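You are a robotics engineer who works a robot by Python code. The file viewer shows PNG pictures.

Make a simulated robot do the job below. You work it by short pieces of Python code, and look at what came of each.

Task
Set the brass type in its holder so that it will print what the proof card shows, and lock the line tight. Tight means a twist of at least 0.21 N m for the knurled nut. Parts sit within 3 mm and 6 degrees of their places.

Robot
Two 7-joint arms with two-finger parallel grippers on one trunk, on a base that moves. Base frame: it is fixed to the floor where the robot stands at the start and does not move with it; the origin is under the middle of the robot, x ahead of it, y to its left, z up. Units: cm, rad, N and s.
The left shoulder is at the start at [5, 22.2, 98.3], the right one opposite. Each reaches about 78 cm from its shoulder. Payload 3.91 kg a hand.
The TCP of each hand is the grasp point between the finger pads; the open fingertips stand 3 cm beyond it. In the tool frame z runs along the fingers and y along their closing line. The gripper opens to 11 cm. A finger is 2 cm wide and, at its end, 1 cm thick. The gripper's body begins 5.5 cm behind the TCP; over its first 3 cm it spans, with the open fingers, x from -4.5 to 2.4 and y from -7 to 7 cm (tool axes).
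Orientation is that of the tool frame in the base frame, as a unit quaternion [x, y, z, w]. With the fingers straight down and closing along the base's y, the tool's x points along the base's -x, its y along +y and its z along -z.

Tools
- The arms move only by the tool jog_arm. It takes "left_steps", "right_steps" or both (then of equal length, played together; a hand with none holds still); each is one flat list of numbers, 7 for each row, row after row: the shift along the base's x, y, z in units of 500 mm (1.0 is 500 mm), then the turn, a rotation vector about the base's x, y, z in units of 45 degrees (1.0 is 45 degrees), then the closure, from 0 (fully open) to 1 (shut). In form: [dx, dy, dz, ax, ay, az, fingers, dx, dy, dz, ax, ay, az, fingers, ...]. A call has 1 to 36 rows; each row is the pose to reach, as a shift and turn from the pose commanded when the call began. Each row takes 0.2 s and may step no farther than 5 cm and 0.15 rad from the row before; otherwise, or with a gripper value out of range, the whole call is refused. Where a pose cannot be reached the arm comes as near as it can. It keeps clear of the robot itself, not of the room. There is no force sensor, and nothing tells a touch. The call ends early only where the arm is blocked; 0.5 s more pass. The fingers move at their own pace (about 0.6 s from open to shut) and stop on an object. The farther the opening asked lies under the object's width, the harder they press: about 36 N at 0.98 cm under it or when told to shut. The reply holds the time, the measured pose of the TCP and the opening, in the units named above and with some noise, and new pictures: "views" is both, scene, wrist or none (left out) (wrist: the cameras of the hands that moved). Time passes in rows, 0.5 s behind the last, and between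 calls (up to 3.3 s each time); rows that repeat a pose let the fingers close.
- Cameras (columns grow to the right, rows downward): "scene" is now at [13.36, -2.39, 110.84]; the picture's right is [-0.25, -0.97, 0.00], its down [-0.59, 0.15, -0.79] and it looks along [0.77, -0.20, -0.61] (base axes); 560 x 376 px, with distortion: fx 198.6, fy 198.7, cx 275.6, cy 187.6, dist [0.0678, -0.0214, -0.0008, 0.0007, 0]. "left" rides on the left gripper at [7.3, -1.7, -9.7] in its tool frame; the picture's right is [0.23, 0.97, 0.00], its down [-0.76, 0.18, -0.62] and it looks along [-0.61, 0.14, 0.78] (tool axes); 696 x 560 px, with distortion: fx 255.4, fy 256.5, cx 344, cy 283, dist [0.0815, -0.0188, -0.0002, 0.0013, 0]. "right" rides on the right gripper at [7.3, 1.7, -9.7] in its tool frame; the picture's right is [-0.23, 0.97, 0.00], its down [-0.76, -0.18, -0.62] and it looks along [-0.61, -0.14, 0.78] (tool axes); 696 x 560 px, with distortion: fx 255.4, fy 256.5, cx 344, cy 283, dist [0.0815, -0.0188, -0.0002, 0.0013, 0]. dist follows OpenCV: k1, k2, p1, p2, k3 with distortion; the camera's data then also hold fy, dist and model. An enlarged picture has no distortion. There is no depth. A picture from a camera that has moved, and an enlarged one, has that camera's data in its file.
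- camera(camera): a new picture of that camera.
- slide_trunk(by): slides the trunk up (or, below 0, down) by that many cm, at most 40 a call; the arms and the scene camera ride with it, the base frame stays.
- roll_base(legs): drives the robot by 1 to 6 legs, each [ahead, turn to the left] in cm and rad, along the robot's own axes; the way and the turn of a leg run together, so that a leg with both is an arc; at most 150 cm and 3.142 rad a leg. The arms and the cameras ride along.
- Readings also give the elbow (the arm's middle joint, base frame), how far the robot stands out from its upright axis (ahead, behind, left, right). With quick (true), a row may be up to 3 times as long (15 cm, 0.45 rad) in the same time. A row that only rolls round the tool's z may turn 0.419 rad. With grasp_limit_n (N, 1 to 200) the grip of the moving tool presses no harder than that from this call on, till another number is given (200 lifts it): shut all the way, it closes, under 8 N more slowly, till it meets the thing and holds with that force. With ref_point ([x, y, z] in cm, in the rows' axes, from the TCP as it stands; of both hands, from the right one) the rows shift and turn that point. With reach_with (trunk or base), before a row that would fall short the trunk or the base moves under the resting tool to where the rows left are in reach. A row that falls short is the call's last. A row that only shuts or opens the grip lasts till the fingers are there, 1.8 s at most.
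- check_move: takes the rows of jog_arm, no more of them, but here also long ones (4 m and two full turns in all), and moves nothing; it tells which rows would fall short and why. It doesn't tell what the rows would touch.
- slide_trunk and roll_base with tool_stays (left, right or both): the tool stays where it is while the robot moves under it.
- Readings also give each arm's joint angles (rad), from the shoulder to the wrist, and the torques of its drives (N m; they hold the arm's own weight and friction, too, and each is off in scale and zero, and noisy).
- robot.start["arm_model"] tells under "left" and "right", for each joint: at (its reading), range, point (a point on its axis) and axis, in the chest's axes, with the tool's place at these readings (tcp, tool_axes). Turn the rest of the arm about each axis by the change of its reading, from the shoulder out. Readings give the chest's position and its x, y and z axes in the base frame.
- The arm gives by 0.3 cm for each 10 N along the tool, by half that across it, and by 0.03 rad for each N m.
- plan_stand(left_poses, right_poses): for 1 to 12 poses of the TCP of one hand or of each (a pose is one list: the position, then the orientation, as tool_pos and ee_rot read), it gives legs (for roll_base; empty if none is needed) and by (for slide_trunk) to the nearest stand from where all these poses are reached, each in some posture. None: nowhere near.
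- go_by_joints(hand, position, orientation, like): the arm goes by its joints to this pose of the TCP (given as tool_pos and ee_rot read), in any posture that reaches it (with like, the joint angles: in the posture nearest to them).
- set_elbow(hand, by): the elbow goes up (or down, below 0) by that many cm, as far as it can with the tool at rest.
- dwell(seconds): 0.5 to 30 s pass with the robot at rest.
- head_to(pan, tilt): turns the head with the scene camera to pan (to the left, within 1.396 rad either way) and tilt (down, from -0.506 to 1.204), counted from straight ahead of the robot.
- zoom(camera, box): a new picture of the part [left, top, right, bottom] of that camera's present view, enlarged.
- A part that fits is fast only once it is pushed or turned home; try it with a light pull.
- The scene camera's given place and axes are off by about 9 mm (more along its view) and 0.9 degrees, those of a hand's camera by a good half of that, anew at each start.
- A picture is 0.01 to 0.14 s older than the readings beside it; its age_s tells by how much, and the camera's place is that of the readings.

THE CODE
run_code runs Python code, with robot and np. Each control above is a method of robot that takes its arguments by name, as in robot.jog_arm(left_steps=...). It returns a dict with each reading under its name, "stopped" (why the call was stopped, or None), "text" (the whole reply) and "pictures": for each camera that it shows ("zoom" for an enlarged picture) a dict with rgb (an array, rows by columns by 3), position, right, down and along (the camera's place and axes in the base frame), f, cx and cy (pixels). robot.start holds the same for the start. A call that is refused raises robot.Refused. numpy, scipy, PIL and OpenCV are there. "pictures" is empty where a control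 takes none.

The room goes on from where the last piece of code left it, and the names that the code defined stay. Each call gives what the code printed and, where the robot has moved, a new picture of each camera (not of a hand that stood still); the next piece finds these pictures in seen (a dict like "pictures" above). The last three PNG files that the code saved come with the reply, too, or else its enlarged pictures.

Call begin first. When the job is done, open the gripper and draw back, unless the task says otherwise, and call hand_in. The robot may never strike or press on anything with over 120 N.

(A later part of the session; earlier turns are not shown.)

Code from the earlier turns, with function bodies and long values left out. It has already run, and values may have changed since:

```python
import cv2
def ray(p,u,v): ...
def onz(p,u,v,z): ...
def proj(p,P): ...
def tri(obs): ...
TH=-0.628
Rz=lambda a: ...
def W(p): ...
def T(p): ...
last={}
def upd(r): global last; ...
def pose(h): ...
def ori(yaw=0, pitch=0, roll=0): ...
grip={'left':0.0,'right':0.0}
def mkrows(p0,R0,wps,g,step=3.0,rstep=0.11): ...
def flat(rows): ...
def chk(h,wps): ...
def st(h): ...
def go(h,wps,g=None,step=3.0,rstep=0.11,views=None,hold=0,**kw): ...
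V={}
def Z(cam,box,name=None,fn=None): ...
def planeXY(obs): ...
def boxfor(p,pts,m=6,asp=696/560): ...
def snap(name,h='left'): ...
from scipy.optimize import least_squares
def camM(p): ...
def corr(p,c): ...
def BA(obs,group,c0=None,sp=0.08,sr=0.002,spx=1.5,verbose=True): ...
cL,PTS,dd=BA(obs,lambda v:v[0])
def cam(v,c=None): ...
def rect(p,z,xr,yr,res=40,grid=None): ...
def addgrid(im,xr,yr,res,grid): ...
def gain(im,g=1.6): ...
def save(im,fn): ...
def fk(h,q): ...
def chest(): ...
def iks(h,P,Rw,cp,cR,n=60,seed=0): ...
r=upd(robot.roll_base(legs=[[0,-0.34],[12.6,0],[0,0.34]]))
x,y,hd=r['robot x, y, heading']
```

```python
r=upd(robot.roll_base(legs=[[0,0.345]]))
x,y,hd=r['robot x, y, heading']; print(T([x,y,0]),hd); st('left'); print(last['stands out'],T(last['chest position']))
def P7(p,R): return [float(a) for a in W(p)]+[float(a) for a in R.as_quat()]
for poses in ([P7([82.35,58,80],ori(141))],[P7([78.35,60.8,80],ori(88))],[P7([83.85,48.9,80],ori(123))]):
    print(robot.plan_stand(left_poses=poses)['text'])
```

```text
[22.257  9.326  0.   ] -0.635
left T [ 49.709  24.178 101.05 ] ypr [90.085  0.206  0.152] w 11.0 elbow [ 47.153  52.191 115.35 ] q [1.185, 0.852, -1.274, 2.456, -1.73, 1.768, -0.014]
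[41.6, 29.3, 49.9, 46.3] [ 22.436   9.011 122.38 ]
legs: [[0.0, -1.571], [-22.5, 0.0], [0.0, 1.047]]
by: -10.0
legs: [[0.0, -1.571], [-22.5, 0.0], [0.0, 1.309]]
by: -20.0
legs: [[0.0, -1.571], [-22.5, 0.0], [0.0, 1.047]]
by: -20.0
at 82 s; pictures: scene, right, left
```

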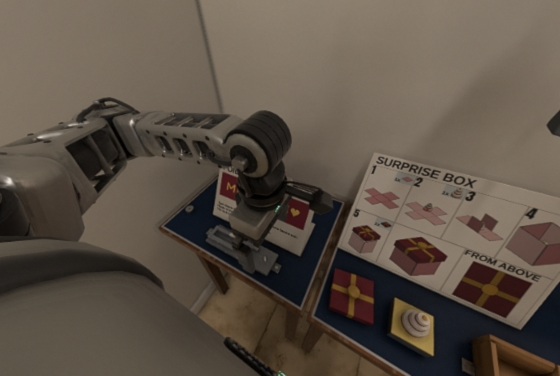

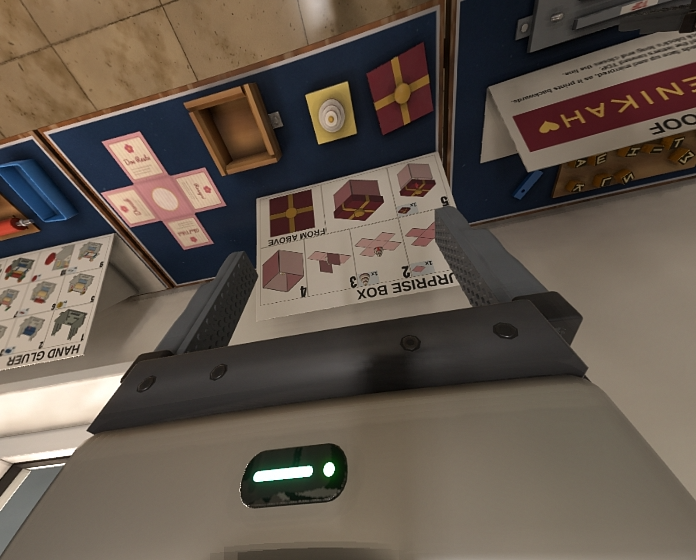

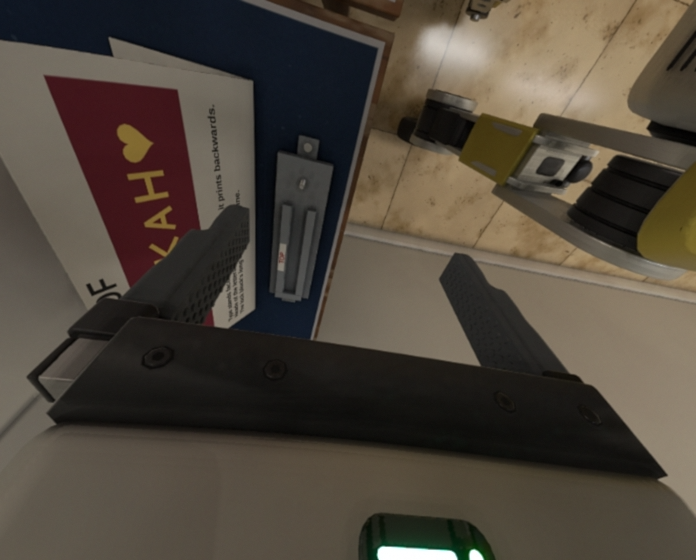

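```python
r=upd(robot.roll_base(legs=[[5.5,0]]))
x,y,hd=r['robot x, y, heading']; print(T([x,y,0]),hd); st('left'); print(last['stands out'],T(last['chest position']))
```

```text
STOPPED stopped in leg 1: the robot was blocked (the scanner: something stands in the base's way); the commanded pose is now the measured one
[22.257  9.326  0.   ] -0.635
left T [ 49.707  24.164 101.05 ] ypr [90.137  0.154  0.05 ] w 11.0 elbow [ 47.153  52.191 115.35 ] q [1.185, 0.852, -1.274, 2.456, -1.73, 1.768, -0.014]
[41.7, 29.3, 49.9, 46.3] [ 22.434   8.997 122.38 ]
at 84 s; pictures: scene
```

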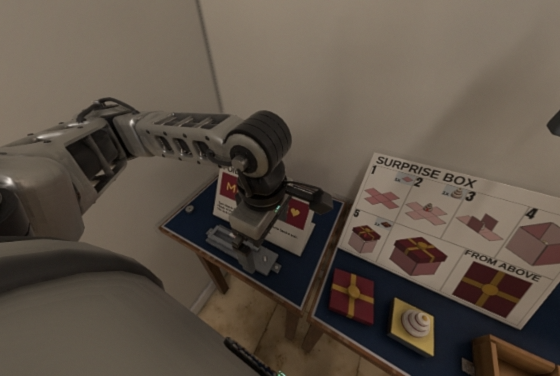

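```python
r=upd(robot.roll_base(legs=[[0,-0.39]]))
x,y,hd=r['robot x, y, heading']; print(T([x,y,0]),hd-TH); st('left'); print(last['stands out'],T(last['chest position']))
r=go('left',[([58,30,102],ori(90)),([64,38,102],ori(90))])
r=upd(robot.slide_trunk(by=-10,tool_stays='left')); st('left'); st('right')
cp,cR=chest(); print('shoulder',T(cp+cR@[5,22.22,0]))
for P,y in [([82.35,58,80],141),([78.35,60.8,80],88),([83.85,48.9,80],123),([54.5,47,80],90),([54.5,28,80],90),([54.5,47,80],270),([54.5,28,80],270)]:
    print(P,y,chk('left',[([P[0],P[1],99],ori((90+y)/2)),([P[0],P[1],99],ori(y)),(P,ori(y))]))
```

```text
[22.564  8.955  0.   ] -0.374
left T [ 53.457  13.059 101.22 ] ypr [68.612  0.142  0.078] w 11.0 elbow [ 61.416  40.019 114.79 ] q [1.185, 0.85, -1.274, 2.456, -1.73, 1.768, -0.014]
[41.6, 29.3, 49.9, 46.3] [ 22.444   9.017 122.38 ]
left T [ 54.927  18.625 101.53 ] ypr [75.605  0.293  0.138] w 11.0 elbow [ 57.53   47.022 117.06 ] q [1.147, 1.129, -1.21, 2.515, -1.695, 1.702, -0.101]
left T [ 55.21   18.558 101.53 ] ypr [75.605  0.254  0.03 ] w 11.0 elbow [ 59.516  45.733 110.72 ] q [1.422, 1.066, -1.018, 2.461, -1.279, 1.894, -0.023]
right T [ 51.092 -19.392 116.17 ] ypr [-21.66  -0.     0.  ] w 10.99 elbow [ 33.038 -37.555 121.95 ] q [1.965, 0.686, -1.279, 1.78, -1.121, 2.011, -1.897]
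shoulder [ 35.28   27.841 112.231]
[82.35, 58, 80] 141 every row is in reach
[78.35, 60.8, 80] 88 every row is in reach
[83.85, 48.9, 80] 123 every row is in reach
[54.5, 47, 80] 90 left hand would fall short: row 1 (row 1: joint 4 at its end (1 is at the shoulder); short by 23.8 cm and 0.209 rad; another posture of the arm reaches the last pose; with reach_with the robot looks for a place from which the rows are in reach)
[54.5, 28, 80] 90 left hand would fall short: row 1, 2, 3 (row 1: joint 4 at its end (1 is at the shoulder); short by 6.2 cm and 0.157 rad; another posture of the arm reaches the last pose; with reach_with the robot looks for a place from which the rows are in reach)
[54.5, 47, 80] 270 left hand would fall short: row 1, 2, 3 (row 1: joint 4 at its end (1 is at the shoulder); short by 24.2 cm and 1.536 rad; another posture of the arm reaches the last pose; with reach_with the robot looks for a place from which the rows are in reach)
[54.5, 28, 80] 270 left hand would fall short: row 1, 2, 3 (row 1: joint 4 at its end (1 is at the shoulder); short by 6.6 cm and 1.204 rad; another posture of the arm reaches the last pose; with reach_with the robot looks for a place from which the rows are in reach)
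at 89 s; pictures: scene, right, left
```

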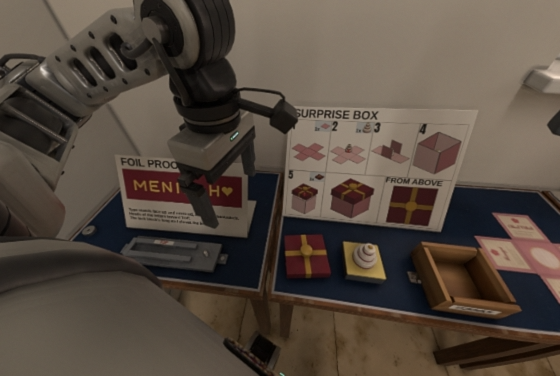

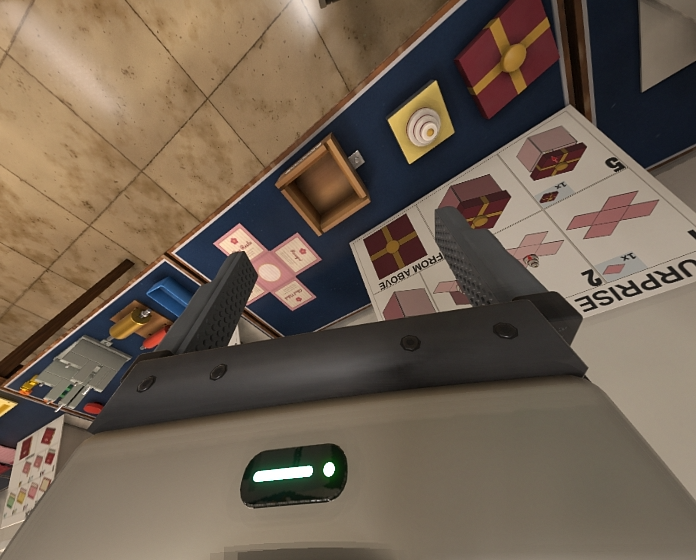

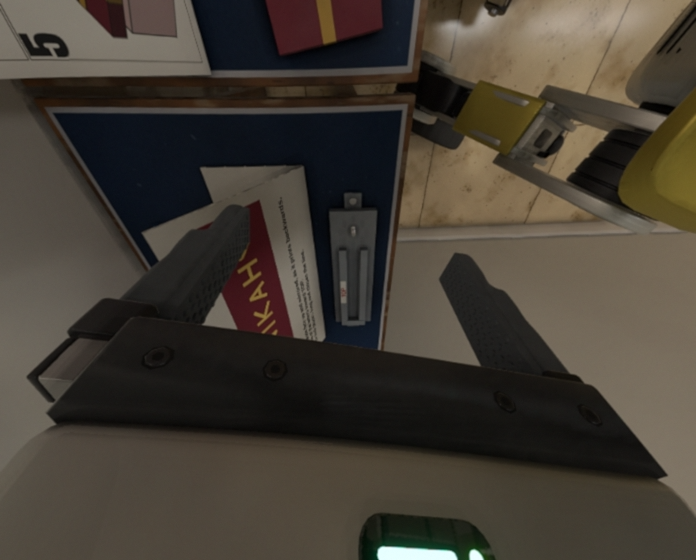

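```python
def go(h,wps,g=None,step=3.0,rstep=0.11,views=None,hold=0,quiet=False,**kw):
    if g is not None: grip[h]=g
    p0,R0=pose(h)
    rows=mkrows(p0,R0,[(W(p),R) for p,R in wps],grip[h],step,rstep)
    rows+= [rows[-1]]*hold
    assert len(rows)<=36,len(rows)
    if views: kw['views']=views
    r=upd(robot.jog_arm(**{h+'_steps':flat(rows)},**kw))
    if not quiet: st(h)
    p,R=pose(h); e=np.linalg.norm(T(p)-wps[-1][0]); ea=(R*wps[-1][1].inv()).magnitude()
    if e>0.8 or ea>0.03 or r.get('stopped'):
        print('!! OFF TARGET',e,ea,r['text'][:400]); raise RuntimeError('off target')
    return r
r=go('left',[([63,20,102],ori(80)),([70,38,102],ori(90))])
r=upd(robot.head_to(pan=0.75,tilt=0.35))
V['S3']=r['pictures']['scene']
print(last['stands out'])
Z('scene',boxfor(V['S3'],[[70,26,97],[70,48,97],[70,26,126],[70,48,126]],asp=560/376),'S3z','a.png')
```

```text
left T [ 69.803  38.101 102.07 ] ypr [89.83  -0.201  0.616] w 11.0 elbow [ 47.717  54.665 112.92 ] q [1.314, 1.58, -1.023, 1.902, -1.463, 1.85, -0.855]
[41.7, 29.3, 57.6, 46.3]
at 93 s; pictures: scene, left, a.png
```

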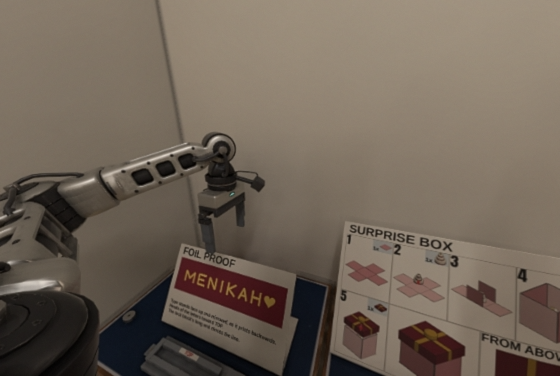

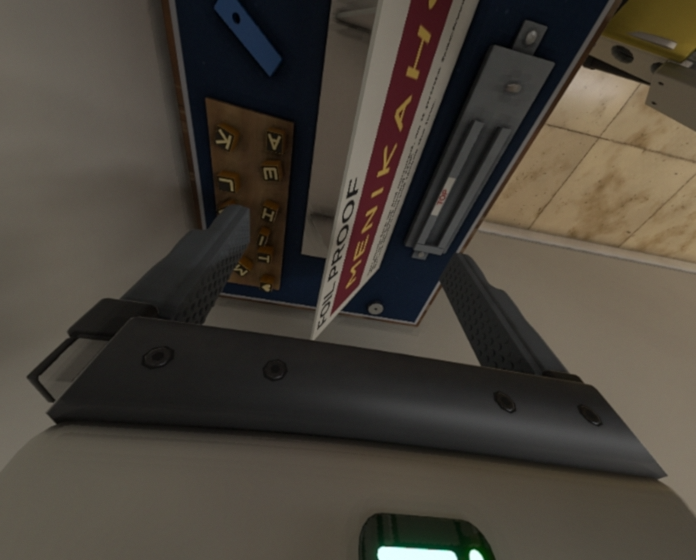

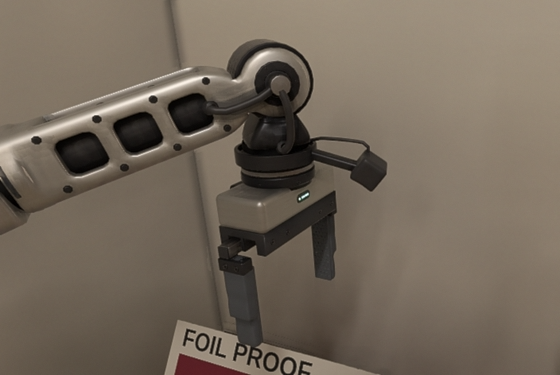

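```python
def sample(p,P,shape):
    c=(P-p['position'])@camM(p); x=c[:,0]/c[:,2]; y=c[:,1]/c[:,2]
    if p.get('dist') is not None:
        k1,k2,p1,p2,k3=p['dist']; r2=x*x+y*y; f=1+k1*r2+k2*r2*r2
        x,y=x*f+2*p1*x*y+p2*(r2+2*x*x), y*f+p1*(r2+2*y*y)+2*p2*x*y
    u=(p['f']*x+p['cx']).reshape(shape).astype(np.float32); v=(p.get('fy',p['f'])*y+p['cy']).reshape(shape).astype(np.float32)
    return cv2.remap(np.ascontiguousarray(p['rgb']),u,v,cv2.INTER_CUBIC)
def toolplane(p,h,ax,off=0,res=22,ar=(-13,13),zr=(-25,5)):
    P0,R=pose(h)
    a=np.arange(ar[0],ar[1],1/res); z=np.arange(zr[0],zr[1],1/res); ZZ,AA=np.meshgrid(z,a,indexing='ij')
    L=np.zeros((AA.size,3)); L[:,ax]=AA.ravel(); L[:,1-ax]=off; L[:,2]=ZZ.ravel()
    im=gain(sample(p,R.apply(L)+P0,AA.shape),1.7)
    for A_ in range(ar[0]+1,ar[1]):
        for Z_ in range(zr[0]+1,zr[1]):
            cv2.circle(im,(int((A_-ar[0])*res),int((Z_-zr[0])*res)),1,(255,0,0) if (A_%5==0 or Z_%5==0) else (0,255,255),-1)
    for A_ in range(-10,11,5): cv2.putText(im,str(A_),(int((A_-ar[0])*res)-5,12),0,0.45,(255,0,0),1)
    for Z_ in range(-20,5,5): cv2.putText(im,str(Z_),(2,int((Z_-zr[0])*res)+4),0,0.45,(255,0,0),1)
    return im
print(T(V['S3']['position']))
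ims=[]
for y,ax in [(130,0),(40,1)]:
    go('left',[([70,38,108],ori(y))],g=0.7)
    p=robot.camera(camera='scene')['pictures']['scene']
    p=Z('scene',boxfor(p,[[70,26,102],[70,50,102],[70,26,132],[70,50,132]],m=2,asp=560/376))
    ims.append(toolplane(p,'left',ax))
save(np.hstack(ims),'a.png')
```

```text
[ 35.938  11.35  127.96 ]
left T [ 70.109  38.002 107.83 ] ypr [130.356   0.24   -0.09 ] w 3.29 elbow [ 49.636  54.217 114.34 ] q [1.789, 1.504, -1.328, 1.834, -1.428, 2.011, -0.126]
left T [ 69.946  38.006 108.01 ] ypr [39.995  0.004  0.115] w 3.29 elbow [ 49.84   53.834 114.22 ] q [1.705, 1.503, -1.234, 1.833, -1.428, 2.025, -1.702]
at 98 s; pictures: scene, left, a.png
```

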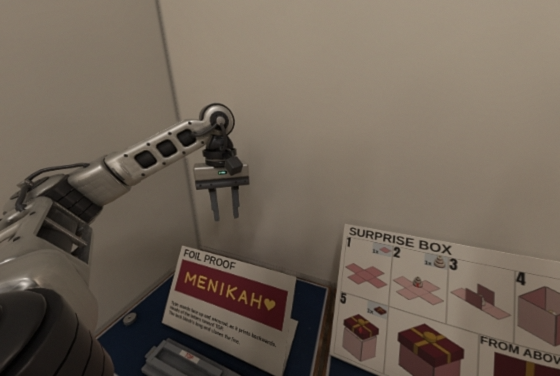

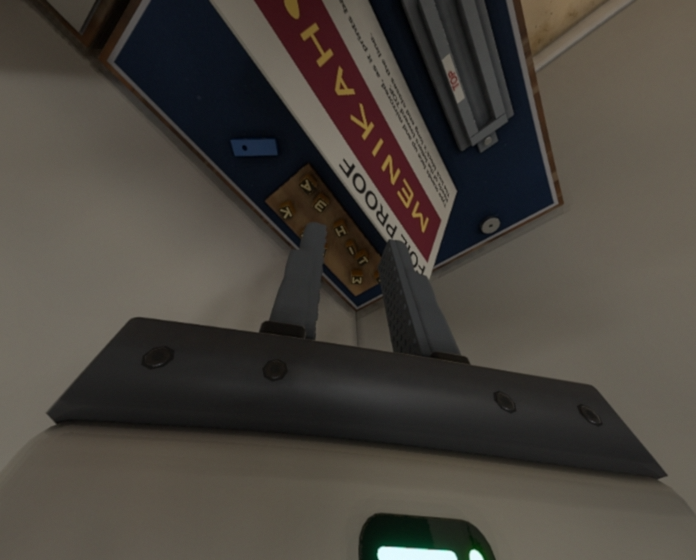

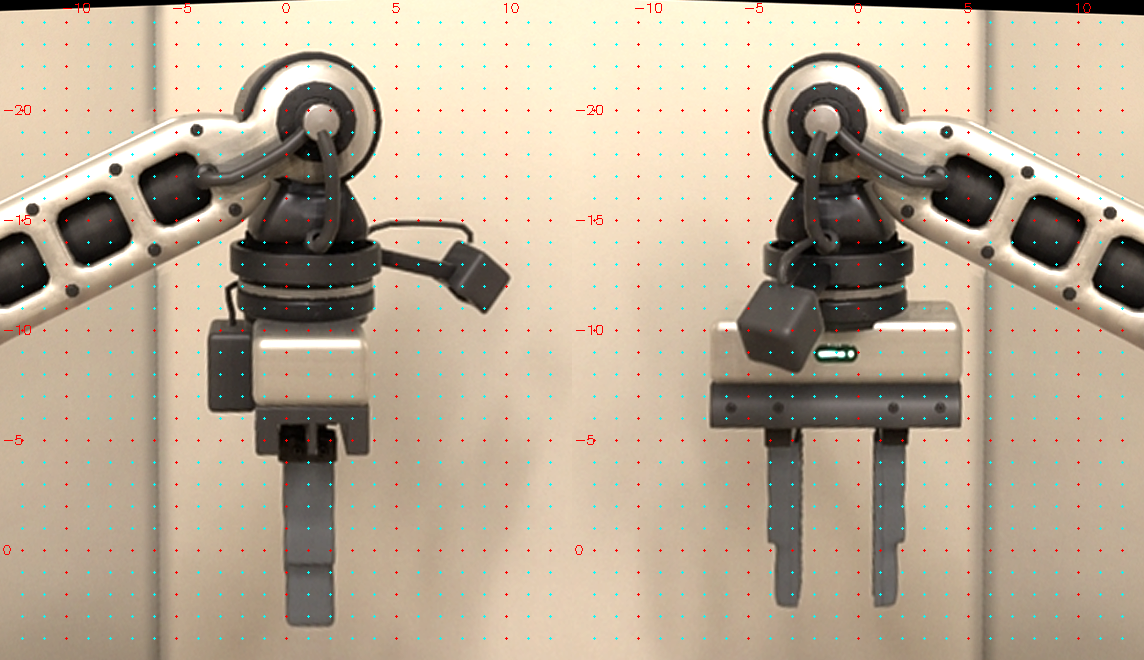

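```python
snap('M0')
for i in range(4):
    r=upd(robot.dwell(seconds=0.5)); print(r['left_tool_pos'],r['left_ee_rot'],r['left_gripper_width'])
print(robot.camera(camera='left').keys())
go('left',[([70,38,104],ori(130)),([70,38,104],ori(220))])
p=robot.camera(camera='scene')['pictures']['scene']
p=Z('scene',boxfor(p,[[70,26,98],[70,50,98],[70,26,128],[70,50,128]],m=2,asp=560/376))
save(toolplane(p,'left',1,off=-4.0),'a.png')
snap('M1')
p=Z('left',[270,200,450,345],'fing33','b.png')
```

```text
[78.93, -10.33, 108.0] [-0.036, 0.999, 0.001, 0.0] 3.29
[78.93, -10.32, 108.0] [-0.036, 0.999, 0.001, -0.001] 3.29
[78.93, -10.32, 108.0] [-0.036, 0.999, 0.001, -0.001] 3.29
[78.93, -10.32, 108.0] [-0.036, 0.999, 0.001, -0.001] 3.29
dict_keys(['stopped', 'text', 'taken', 'pictures'])
left T [ 70.045  37.869 103.92 ] ypr [-139.776   -0.       0.   ] w 3.29 elbow [ 48.51   54.697 113.75 ] q [1.496, 1.553, -1.159, 1.888, -1.463, 1.89, 1.431]
at 106 s; pictures: scene, left, a.png, b.png
```

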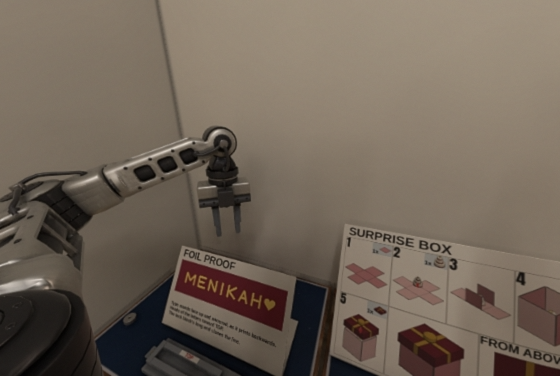

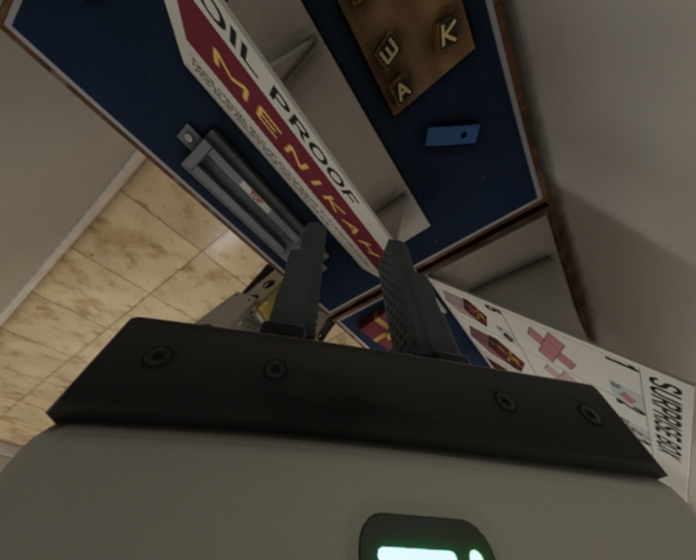

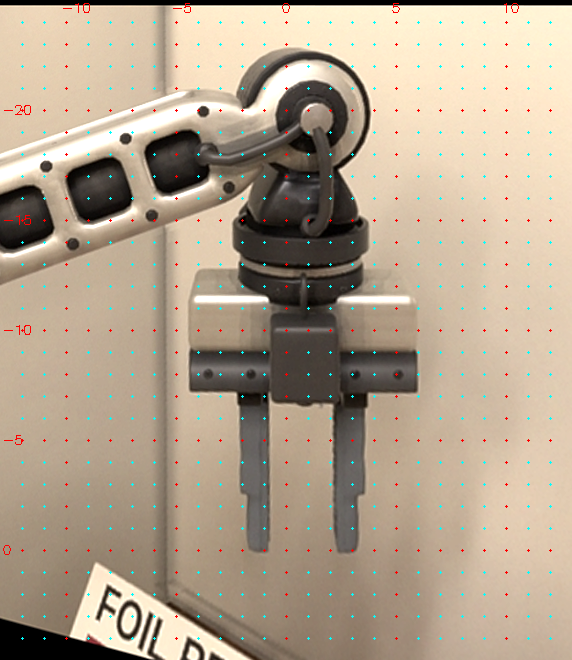

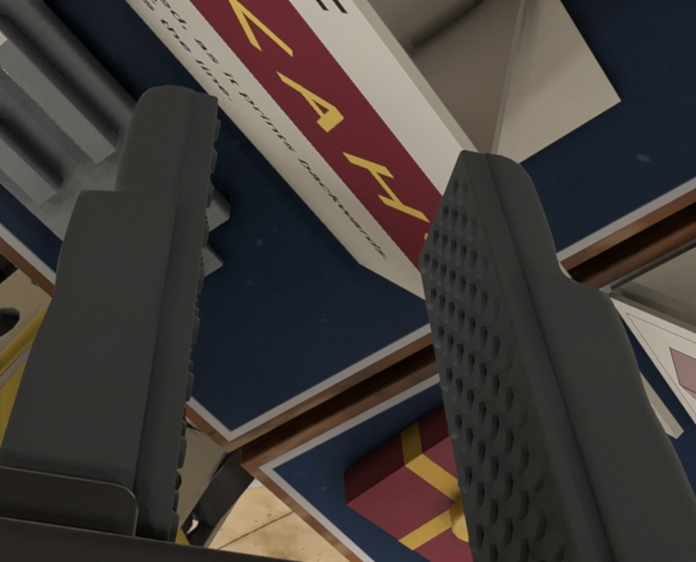

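```python
CMD={}
def sync(h): CMD[h]=pose(h)
def go(h,wps,g=None,step=3.0,rstep=0.11,views=None,hold=0,quiet=False,tol=0.8,**kw):
    if g is not None: grip[h]=g
    if h not in CMD: sync(h)
    p0,R0=CMD[h]
    rows=mkrows(p0,R0,[(W(p),R) for p,R in wps],grip[h],step,rstep)
    rows+= [rows[-1]]*hold
    assert len(rows)<=36,len(rows)
    if views: kw['views']=views
    r=upd(robot.jog_arm(**{h+'_steps':flat(rows)},**kw))
    CMD[h]=(W(wps[-1][0]),wps[-1][1])
    if not quiet: st(h)
    p,R=pose(h); e=np.linalg.norm(T(p)-wps[-1][0]); ea=(R*wps[-1][1].inv()).magnitude()
    if e>tol or ea>0.04 or r.get('stopped'):
        sync(h); print('!! OFF TARGET',e,ea,r['text'][:400]); raise RuntimeError('off target')
    return r
def setgrip(h,w,hold=0,**kw):
    grip[h]=float(np.clip(1-w/11,0,1))
    r=upd(robot.jog_arm(**{h+'_steps':([0.]*6+[grip[h]])*(1+hold)},**kw)); print('width',last[h+'_gripper_width']); return r
def intool(p,h='left'):
    P0,R=pose(h); q=dict(p); Ri=R.inv()
    q['position']=Ri.apply(p['position']-P0)
    for k in ('right','down','along'): q[k]=Ri.apply(p[k])
    return q
FT={}
FT[3.29]=intool(V['fing33'])
print(FT[3.29]['position'],FT[3.29]['right'],FT[3.29]['down'],FT[3.29]['along'])
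w=3.29
print(proj(corr(FT[w],cL),[[1,-w/2,3],[1,w/2,3],[-1,w/2,3]]))
setgrip('left',11); p=Z('left',[400,230,520,327],None,'a.png'); FT['R11']=intool(p); w=last['left_gripper_width']
print(proj(corr(FT['R11'],cL),[[1,w/2,3],[-1,w/2,3]]))
p=Z('left',[170,180,290,277],None,'b.png'); FT['L11']=intool(p)
print(proj(corr(FT['L11'],cL),[[1,-w/2,3],[-1,-w/2,3]]))
setgrip('left',0); p=Z('left',[290,200,410,297],None,'c.png'); FT[0]=intool(p)
print(proj(corr(FT[0],cL),[[1,0,3],[-1,0,3]]))
```

```text
[ 7.404 -1.667 -9.65 ] [0.226 0.974 0.001] [-0.762  0.177 -0.624] [-0.607  0.14   0.782]
[[229.954  95.683]
 [457.424 143.283]
 [414.865 255.861]]
width 11.01
[[313.284 118.891]
 [223.03  275.752]]
[[482.521 164.084]
 [479.236 359.897]]
width 0.02
[[400.072 179.066]
 [348.772 352.251]]
at 108 s; pictures: scene, left, a.png, b.png, c.png
```

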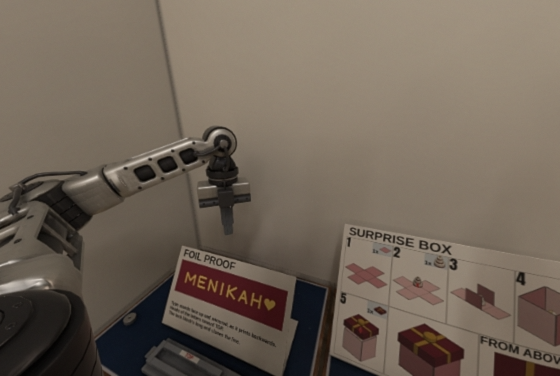

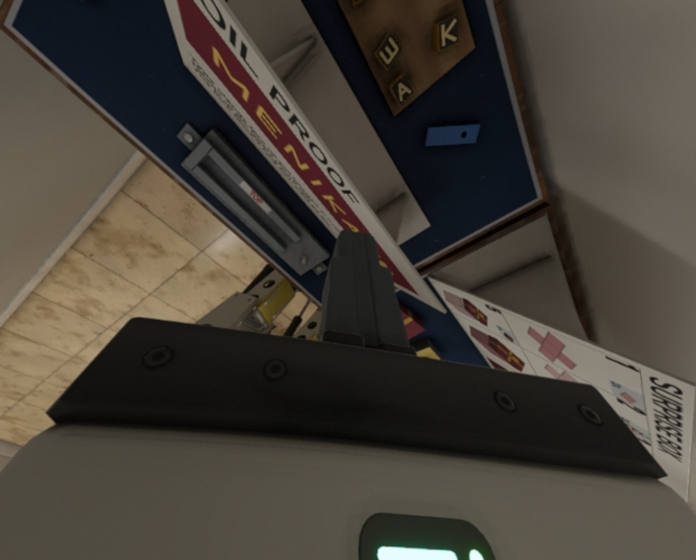

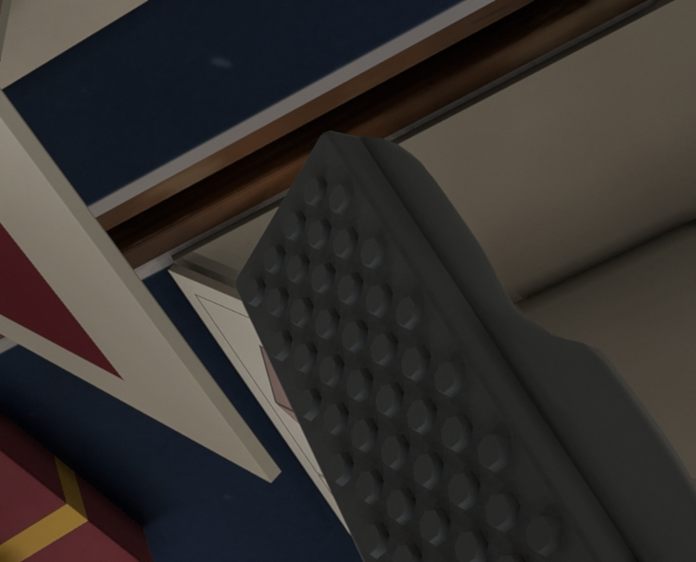

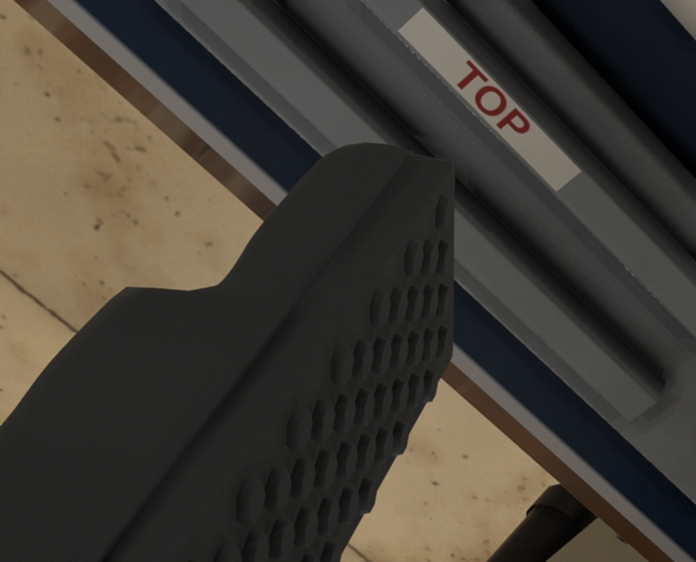

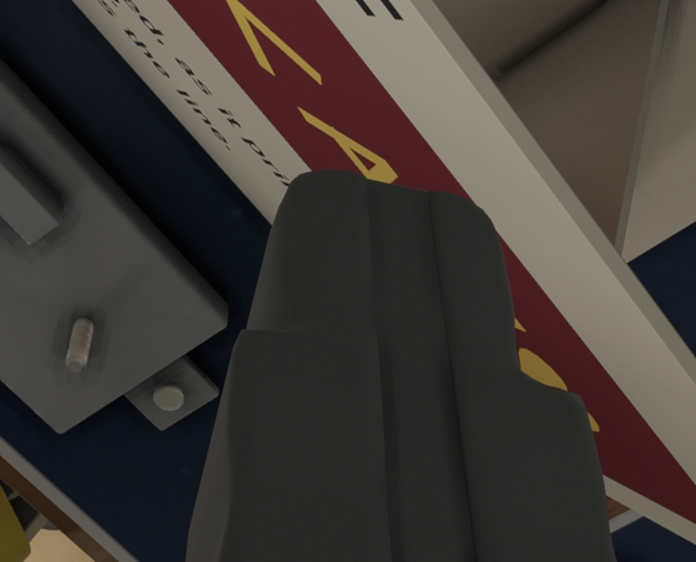

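```python
go('left',[([66,40,100],ori(250))])
r=upd(robot.slide_trunk(by=10,tool_stays='left')); sync('left'); st('left')
go('left',[([60,38,98],ori(260)),([55,36,90],ori(270))])
snap('N'); Z('left',boxfor(V['N'],[[51,24,77],[51,44,77],[58,44,77],[58,24,77]]),'N1','a.png')
print(last['stands out'])
```

```text
left T [65.867 40.1   99.99 ] ypr [-109.72    -0.185    0.177] w 0.02 elbow [ 42.66  56.95 114.52] q [1.408, 1.765, -1.218, 2.068, -1.454, 1.724, 1.923]
left T [65.901 39.951 99.9  ] ypr [-110.049   -0.253   -0.043] w 0.02 elbow [ 43.069  56.641 124.08 ] q [1.279, 1.766, -1.459, 2.08, -1.609, 1.393, 1.923]
left T [54.844 35.828 90.15 ] ypr [-89.914   0.46   -0.106] w 0.02 elbow [ 42.286  56.801 124.67 ] q [1.059, 1.794, -1.766, 2.393, -2.044, 1.026, 2.669]
[41.7, 29.3, 58.0, 46.5]
at 113 s; pictures: scene, right, left, a.png
```

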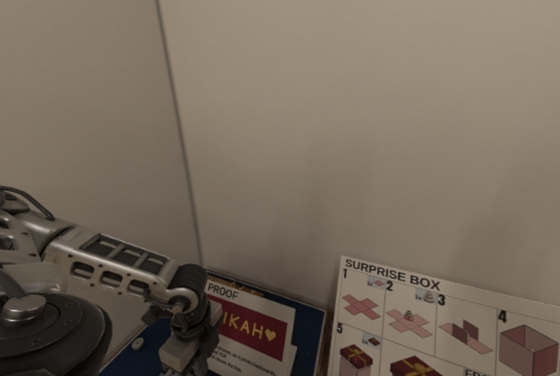

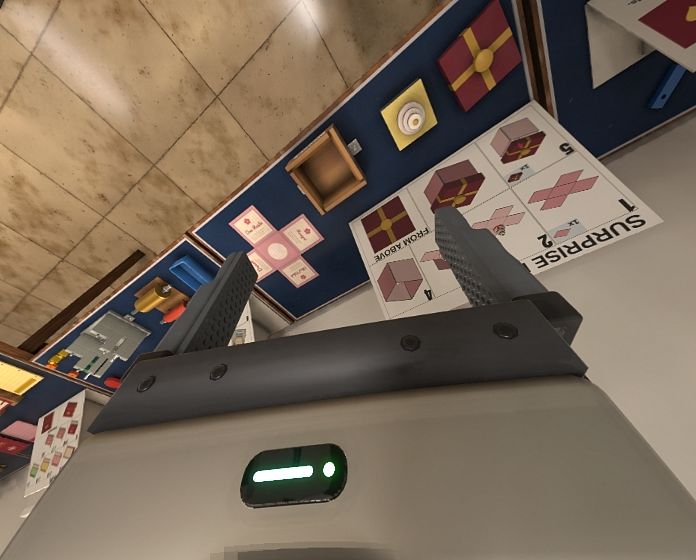

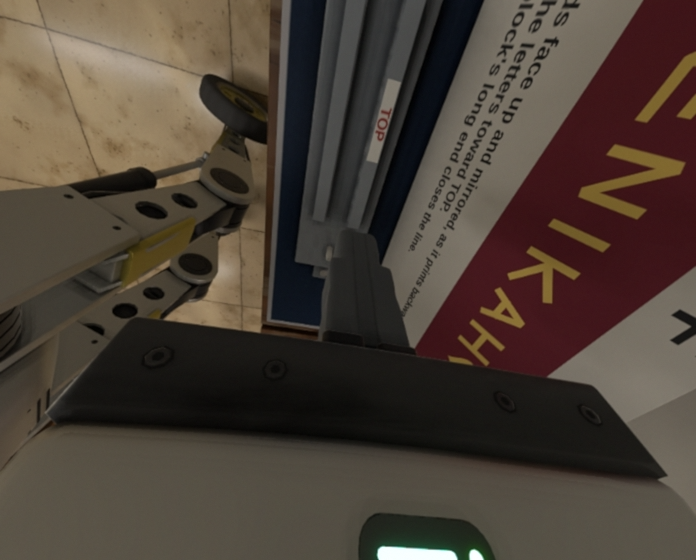

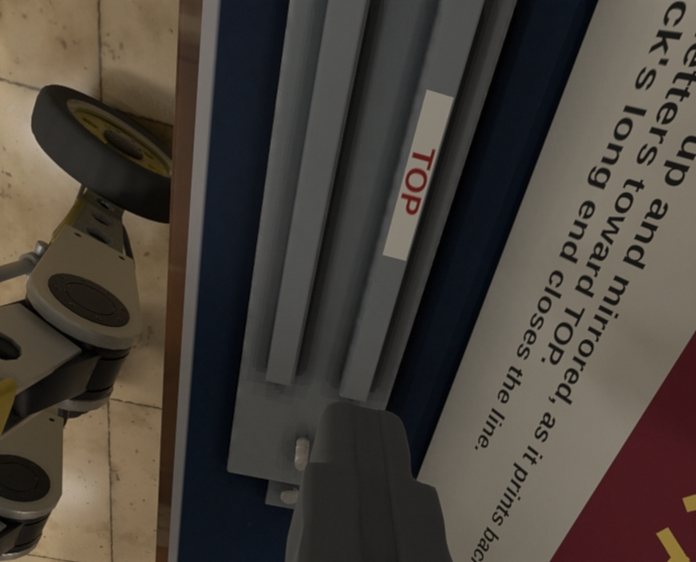

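```python
setgrip('left',8)
hb=[[51,25,77],[51,51,77],[58,51,77],[58,25,77]]
ims=[]
for nm,P,o in [('O',[54.5,44,86],ori(270)),('P',[54.5,40,88],ori(180)),('Q',[54,38,87],ori(90,0)),('R',[54,42,88],ori(90,-20)),('S',[54,38,88],ori(90,20)),('U',[56,40,88],ori(10,0))]:
    try:
        go('left',[(P,o)])
    except RuntimeError: pass
    snap(nm); p=Z('left',boxfor(cam(nm),hb),nm+'1'); ims.append(p['rgb'])
def pad(im,h=562,w=696):
    o=np.zeros((h,w,3),np.uint8); o[:im.shape[0],:im.shape[1]]=im[:h,:w]; return o
for i,fn in enumerate(['a.png','b.png','c.png']):
    save(np.hstack([pad(ims[2*i]),pad(ims[2*i+1])]),fn)
print([i.shape for i in ims])
```

```text
width 8.04
left T [54.299 44.17  86.19 ] ypr [-90.017   0.358  -0.054] w 8.04 elbow [ 39.713  57.331 126.   ] q [1.005, 1.894, -1.894, 2.173, -1.981, 0.77, 2.368]
left T [54.497 40.    88.27 ] ypr [179.982   0.398  -0.112] w 8.04 elbow [ 41.444  56.87  126.58 ] q [0.841, 1.855, -1.67, 2.304, -2.028, 0.866, 0.986]
left T [53.935 37.949 87.25 ] ypr [89.882  0.511 -0.26 ] w 8.04 elbow [ 43.931  56.39  126.13 ] q [0.641, 1.787, -1.524, 2.335, -2.14, 0.853, -0.419]
left T [54.1  42.06 88.2 ] ypr [ 90.021 -19.717  -0.154] w 8.04 elbow [ 39.716  56.715 129.64 ] q [0.731, 1.972, -1.703, 2.114, -1.222, 0.501, -1.459]
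left T [54.162 38.027 88.24 ] ypr [89.928 20.205 -0.198] w 8.04 elbow [ 47.635  54.914 121.64 ] q [0.593, 1.58, -1.395, 2.384, -2.286, 1.393, -0.185]
left T [56.004 40.205 88.17 ] ypr [ 9.967  0.361 -0.034] w 8.04 elbow [ 43.663  55.738 127.83 ] q [0.478, 1.843, -1.335, 2.265, -1.986, 0.78, -1.951]
[(562, 696, 3), (562, 696, 3), (562, 696, 3), (562, 696, 3), (562, 696, 3), (562, 696, 3)]
at 128 s; pictures: scene, left, a.png, b.png, c.png
```

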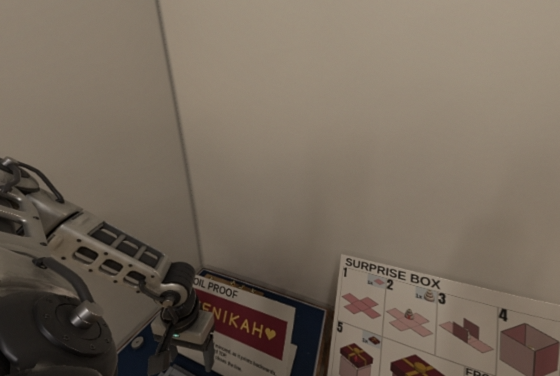

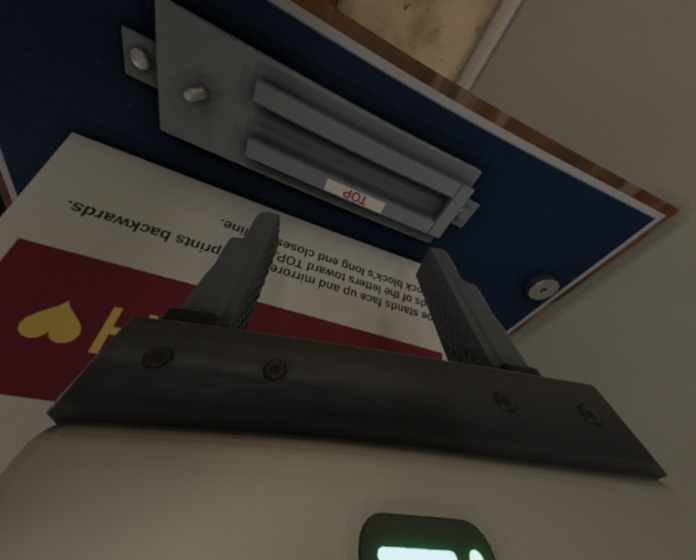

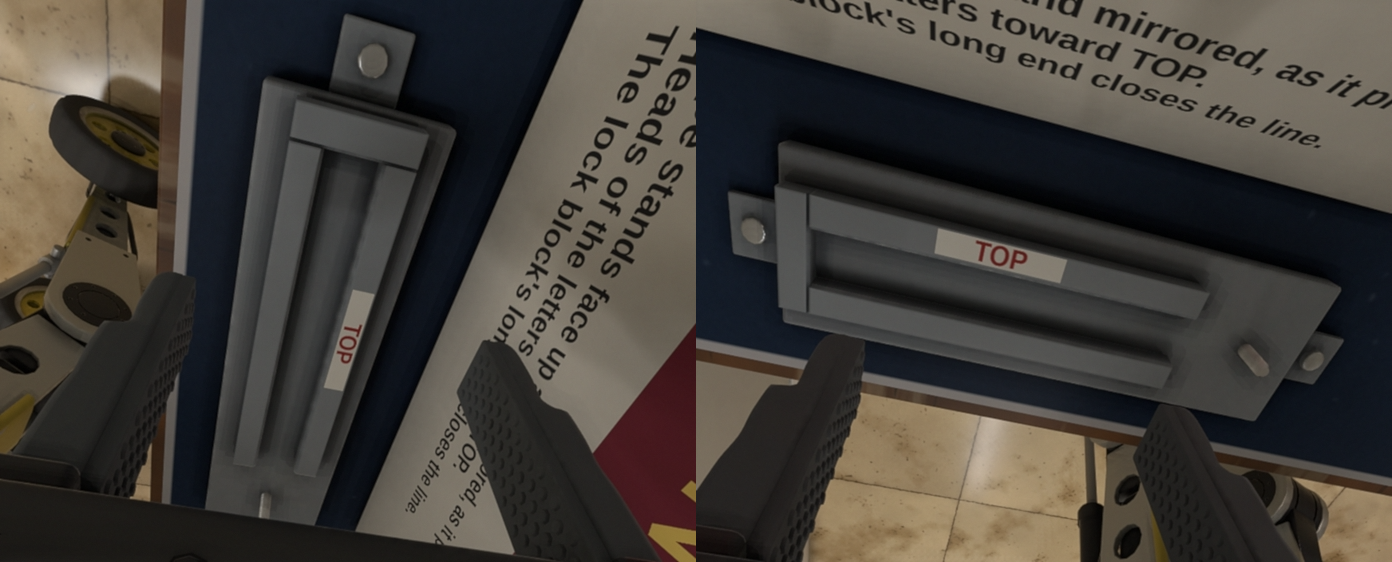

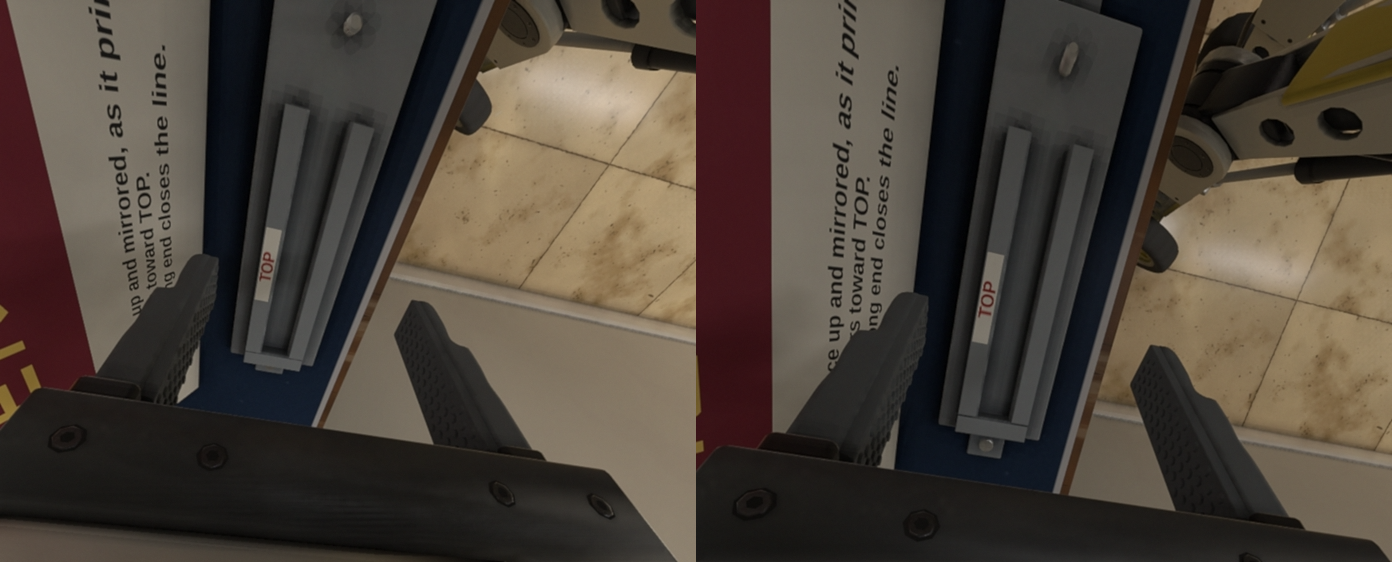

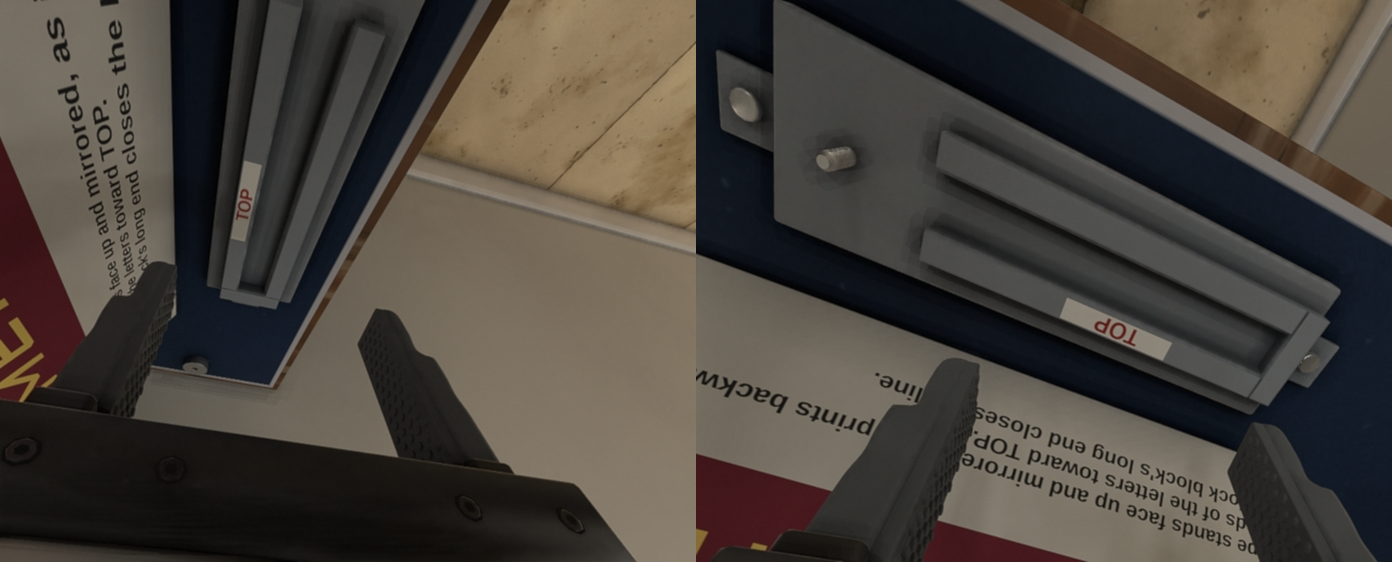

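```python
D={'O1':dict(lnl=(353,291),lfl=(375,293),lfr=(345,391),lnr=(324,388),Fn=(294,474),Ff=(316,477),Nn=(234,464),Nf=(255,467),Ein=(289,141),Eif=(418,171),Eon=(297,98),Eof=(429,131),Cn=(324,149),Cf=(383,163),Pnl=(265,77),Pfl=(457,128),scrL=(373,60)),
'P1':dict(lfl=(241,229),lfr=(371,261),lnr=(365,283),lnl=(238,253),Ff=(513,292),Fn=(503,319),Nf=(475,366),Nn=(467,388),Eif=(115,193),Ein=(111,313),Eof=(79,184),Eon=(82,306),Pfl=(84,141),Pfr=(645,286),Pnr=(560,421),Pnl=(87,321),stud=(565,369),scrL=(57,231),scrR=(617,361),Cf=(114,229),Cn=(112,283)),
'Q1':dict(lfr=(266,228),lnr=(282,229),lnl=(268,303),lfl=(254,301),Ff=(284,104),Fn=(308,108),Nf=(347,123),Nn=(373,128)),
'R1':dict(lfr=(291,252),lnr=(309,254),lnl=(293,345),lfl=(276,342),Ff=(312,126),Fn=(336,131),Nf=(373,146),Nn=(397,151),Pnr=(446,28),scrL=(290,445),stud=(376,48)),
'S1':dict(lfr=(244,162),lnr=(261,164),lnl=(246,241),lfl=(231,239)),
'U1':dict(lnr=(371,297),lfr=(364,317),lnl=(476,342),lfl=(468,361),Ff=(223,259),Nn=(247,131),Nf=(237,170),Pnr=(79,2),Pfr=(78,219),Pnl=(644,291),Pfl=(560,414),stud=(130,160),scrR=(48,104),scrL=(613,364),Ein=(612,311),Eif=(553,398),Eon=(633,321),Eof=(573,405)),
'N1':dict(lnl=(426,91),lfl=(454,97),lfr=(406,260),lnr=(383,255),Fn=(340,397),Ff=(366,401),Nn=(266,381),Nf=(290,385),Pnr=(227,472))}
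obs2=[(n,v,u,w) for v,d in D.items() for n,(u,w) in d.items()]
cL2,PH,dd2=BA(obs2,lambda v:v[0],spx=1.0)
for c in (cL,cL2):
    print(proj(corr(FT[0],c),[[1,0,3]]),proj(corr(FT['R11'],c),[[1,5.6,3],[-1,5.6,3]]),proj(corr(FT['L11'],c),[[1,-5.6,3]]))
```

```text
c [-0.586  0.027  0.421  0.003  0.002  0.002] cost 62.821736710172644
sd [0.072 0.135 0.219 0.003 0.004 0.005]
N [-0.021  0.035  0.006 -0.001  0.001 -0.001]
O [ 0.028  0.004  0.036 -0.     0.     0.   ]
P [-0.085  0.002 -0.068  0.001  0.001 -0.002]
Q [ 0.089 -0.005 -0.009  0.     0.     0.001]
R [-0.032 -0.037  0.009 -0.001 -0.001 -0.001]
S [-0.005  0.036 -0.011 -0.001 -0.     0.   ]
U [ 0.003 -0.033  0.055  0.001 -0.001  0.002]
Cf [55.381 47.744 77.112] [0.1, 0.1]
Cn [53.344 47.745 77.208] [1.0, 1.0]
Eif [56.609 47.768 77.155] [0.7, 1.7, 1.5]
Ein [52.146 47.726 77.279] [0.7, 1.4, 0.7]
Eof [56.578 49.003 77.044] [0.1, 0.4, 0.5]
Eon [52.143 48.934 77.136] [0.3, 1.0, 0.9]
Ff [56.647 32.133 77.05 ] [0.3, 0.2, 0.2, 0.3, 0.7, 0.5]
Fn [55.492 32.027 77.002] [0.8, 1.5, 0.3, 1.1, 0.7]
Nf [53.374 32.164 77.094] [0.8, 1.7, 2.4, 2.9, 3.2, 2.5]
Nn [52.201 32.119 77.067] [0.5, 1.3, 0.9, 1.4, 1.3, 1.1]
Pfl [57.723 49.196 75.98 ] [0.4, 2.1, 3.5]
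Pfr [57.856 26.175 75.775] [0.9, 0.9]
Pnl [51.008 49.126 76.033] [0.4, 0.7, 1.0]
Pnr [51.12  26.339 76.153] [0.9, 1.4, 0.9, 0.9]
lfl [56.519 43.135 77.253] [0.7, 0.6, 0.6, 0.3, 0.4, 0.3, 0.7]
lfr [56.549 38.131 77.239] [1.7, 1.2, 0.4, 0.8, 0.5, 0.9, 0.3]
lnl [55.612 43.07  77.245] [0.8, 1.2, 0.9, 1.4, 1.1, 0.4, 0.4]
lnr [55.655 38.064 77.15 ] [0.1, 0.5, 1.3, 1.1, 0.7, 0.7, 1.0]
scrL [54.366 50.351 75.61 ] [0.5, 0.9, 1.0, 1.1]
scrR [54.436 24.986 75.438] [0.2, 0.2]
stud [54.417 28.834 77.984] [1.1, 1.8, 0.7]
[[400.072 179.066]] [[322.089 120.748]
 [231.241 277.334]] [[471.378 161.733]]
[[394.371 182.834]] [[330.445 128.429]
 [236.97  288.708]] [[448.43  160.885]]
at 128 s; pictures: none, as the robot has not moved
```

```python
def fres(c):
    return np.r_[(proj(corr(FT[0],c),[[1,0,3]])[0]-[399,186])/3,(proj(corr(FT['R11'],c),[[1,5.62,3],[-1,5.62,3]])-[[328,131],[238,281]]).ravel()/5,(proj(corr(FT['L11'],c),[[1,-5.62,3]])[0]-[455,163])/5,(c-cL2)/[0.07,0.13,0.22,0.002,0.002,0.003]]
s=least_squares(fres,cL2); print(s.x,s.fun); cL=s.x
def boxpts(x,y,z,n=4):
    return np.array([[a,b,c] for a in np.linspace(*x,n) for b in np.linspace(*y,n) for c in np.linspace(*z,n)])
ang=np.linspace(0,2*np.pi,16,endpoint=False)
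HULL=np.vstack([boxpts((-2.4,2.4),(-5.6,5.6),(-10.4,-5.5)),boxpts((-4.5,-2.4),(-1.6,1.6),(-10.6,-6.8)),boxpts((6,9.4),(-3.6,0.2),(-13.8,-10.4)),
  np.array([[3.4*np.cos(a),3.4*np.sin(a),z] for a in ang for z in (-11,-14)]),np.array([[5*np.cos(a),5*np.sin(a),z] for a in ang for z in (-17,-21)])])
def clear(P,R):
    Q=T(R.apply(HULL)+W(P))
    wall=90.0-Q[:,0].max(); left=69.3-Q[:,1].max()
    lim=73.8-(np.clip(Q[:,2],75,93)-75)*2.8/18
    d=np.sqrt(np.maximum(Q[:,0]-lim,0)**2+np.maximum(Q[:,2]-93,0)**2+np.maximum(Q[:,1]-55.1,0)**2+np.maximum(20.3-Q[:,1],0)**2)
    return np.round([wall,left,d.min()],1)
for n,P,opts in [('heart',[78.35,60.8],[(88,0)]),('H',[78.43,47.85],[(167,0)]),('A',[78.05,38.9],[(90,0),(180,0)]),('K',[83.45,39.9],[(-18,0),(-18,6),(72,0),(72,15),(252,0)]),('I',[79.22,52],[(77,0)]),('N',[83.85,48.9],[(303,0),(303,15),(33,0),(33,10)]),('E',[78.35,42.4],[(102,0)]),('M',[82.35,58],[(321,0),(51,0)])]:
    print(n,[(o,list(clear(P+[80],ori(*o)))) for o in opts])
go('left',[([57,42,90],ori(40)),([62,44,99],ori(70)),([66,45,99],ori(90))])
r=upd(robot.slide_trunk(by=-10,tool_stays='left')); sync('left'); st('left')
go('left',[([79,50,98],ori(90))]); snap('a')
Z('left',boxfor(cam('a'),[[76,42,78],[76,63,78],[86,63,78],[86,42,78]]),'a1','a.png')
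r=upd(robot.head_to(pan=0.85,tilt=0.55))
```

```text
[-0.62   0.038  0.279  0.003  0.002  0.002] [-0.514 -0.545  0.385 -0.425 -0.118  1.333  0.253  0.161 -0.489  0.087 -0.642 -0.094 -0.121  0.132]
heart [((88, 0), [np.float64(6.0), np.float64(3.5), np.float64(3.5)])]
H [((167, 0), [np.float64(1.6), np.float64(15.5), np.float64(1.7)])]
A [((90, 0), [np.float64(6.3), np.float64(25.4), np.float64(0.3)]), ((180, 0), [np.float64(2.5), np.float64(24.8), np.float64(1.6)])]
K [((-18, 0), [np.float64(1.6), np.float64(23.3), np.float64(2.0)]), ((-18, 6), [np.float64(2.5), np.float64(23.0), np.float64(0.8)]), ((72, 0), [np.float64(0.5), np.float64(24.4), np.float64(5.2)]), ((72, 15), [np.float64(0.9), np.float64(26.4), np.float64(4.7)]), ((252, 0), [np.float64(0.5), np.float64(19.3), np.float64(5.2)])]
I [((77, 0), [np.float64(4.8), np.float64(12.4), np.float64(1.1)])]
N [((303, 0), [np.float64(0.1), np.float64(12.4), np.float64(4.3)]), ((303, 15), [np.float64(1.0), np.float64(9.7), np.float64(3.1)]), ((33, 0), [np.float64(1.1), np.float64(14.4), np.float64(4.5)]), ((33, 10), [np.float64(1.9), np.float64(14.9), np.float64(2.8)])]
E [((102, 0), [np.float64(5.7), np.float64(22.0), np.float64(0.2)])]
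M [((321, 0), [np.float64(2.3), np.float64(5.2), np.float64(4.8)]), ((51, 0), [np.float64(1.8), np.float64(5.9), np.float64(4.9)])]
left T [65.939 45.243 99.2  ] ypr [90.239  0.259  0.254] w 8.04 elbow [ 41.954  55.658 129.72 ] q [0.637, 1.911, -1.016, 1.976, -1.443, 1.155, -1.066]
left T [65.908 45.27  99.23 ] ypr [90.239  0.259  0.254] w 8.04 elbow [ 39.846  56.179 121.29 ] q [0.747, 1.997, -0.81, 1.969, -1.293, 1.443, -1.112]
left T [79.11 49.74 98.  ] ypr [89.726 -0.155 -0.307] w 8.04 elbow [ 51.452  52.619 109.38 ] q [0.785, 1.381, -0.45, 1.29, -1.803, 1.855, -1.4]
at 137 s; pictures: scene, right, left, a.png
```

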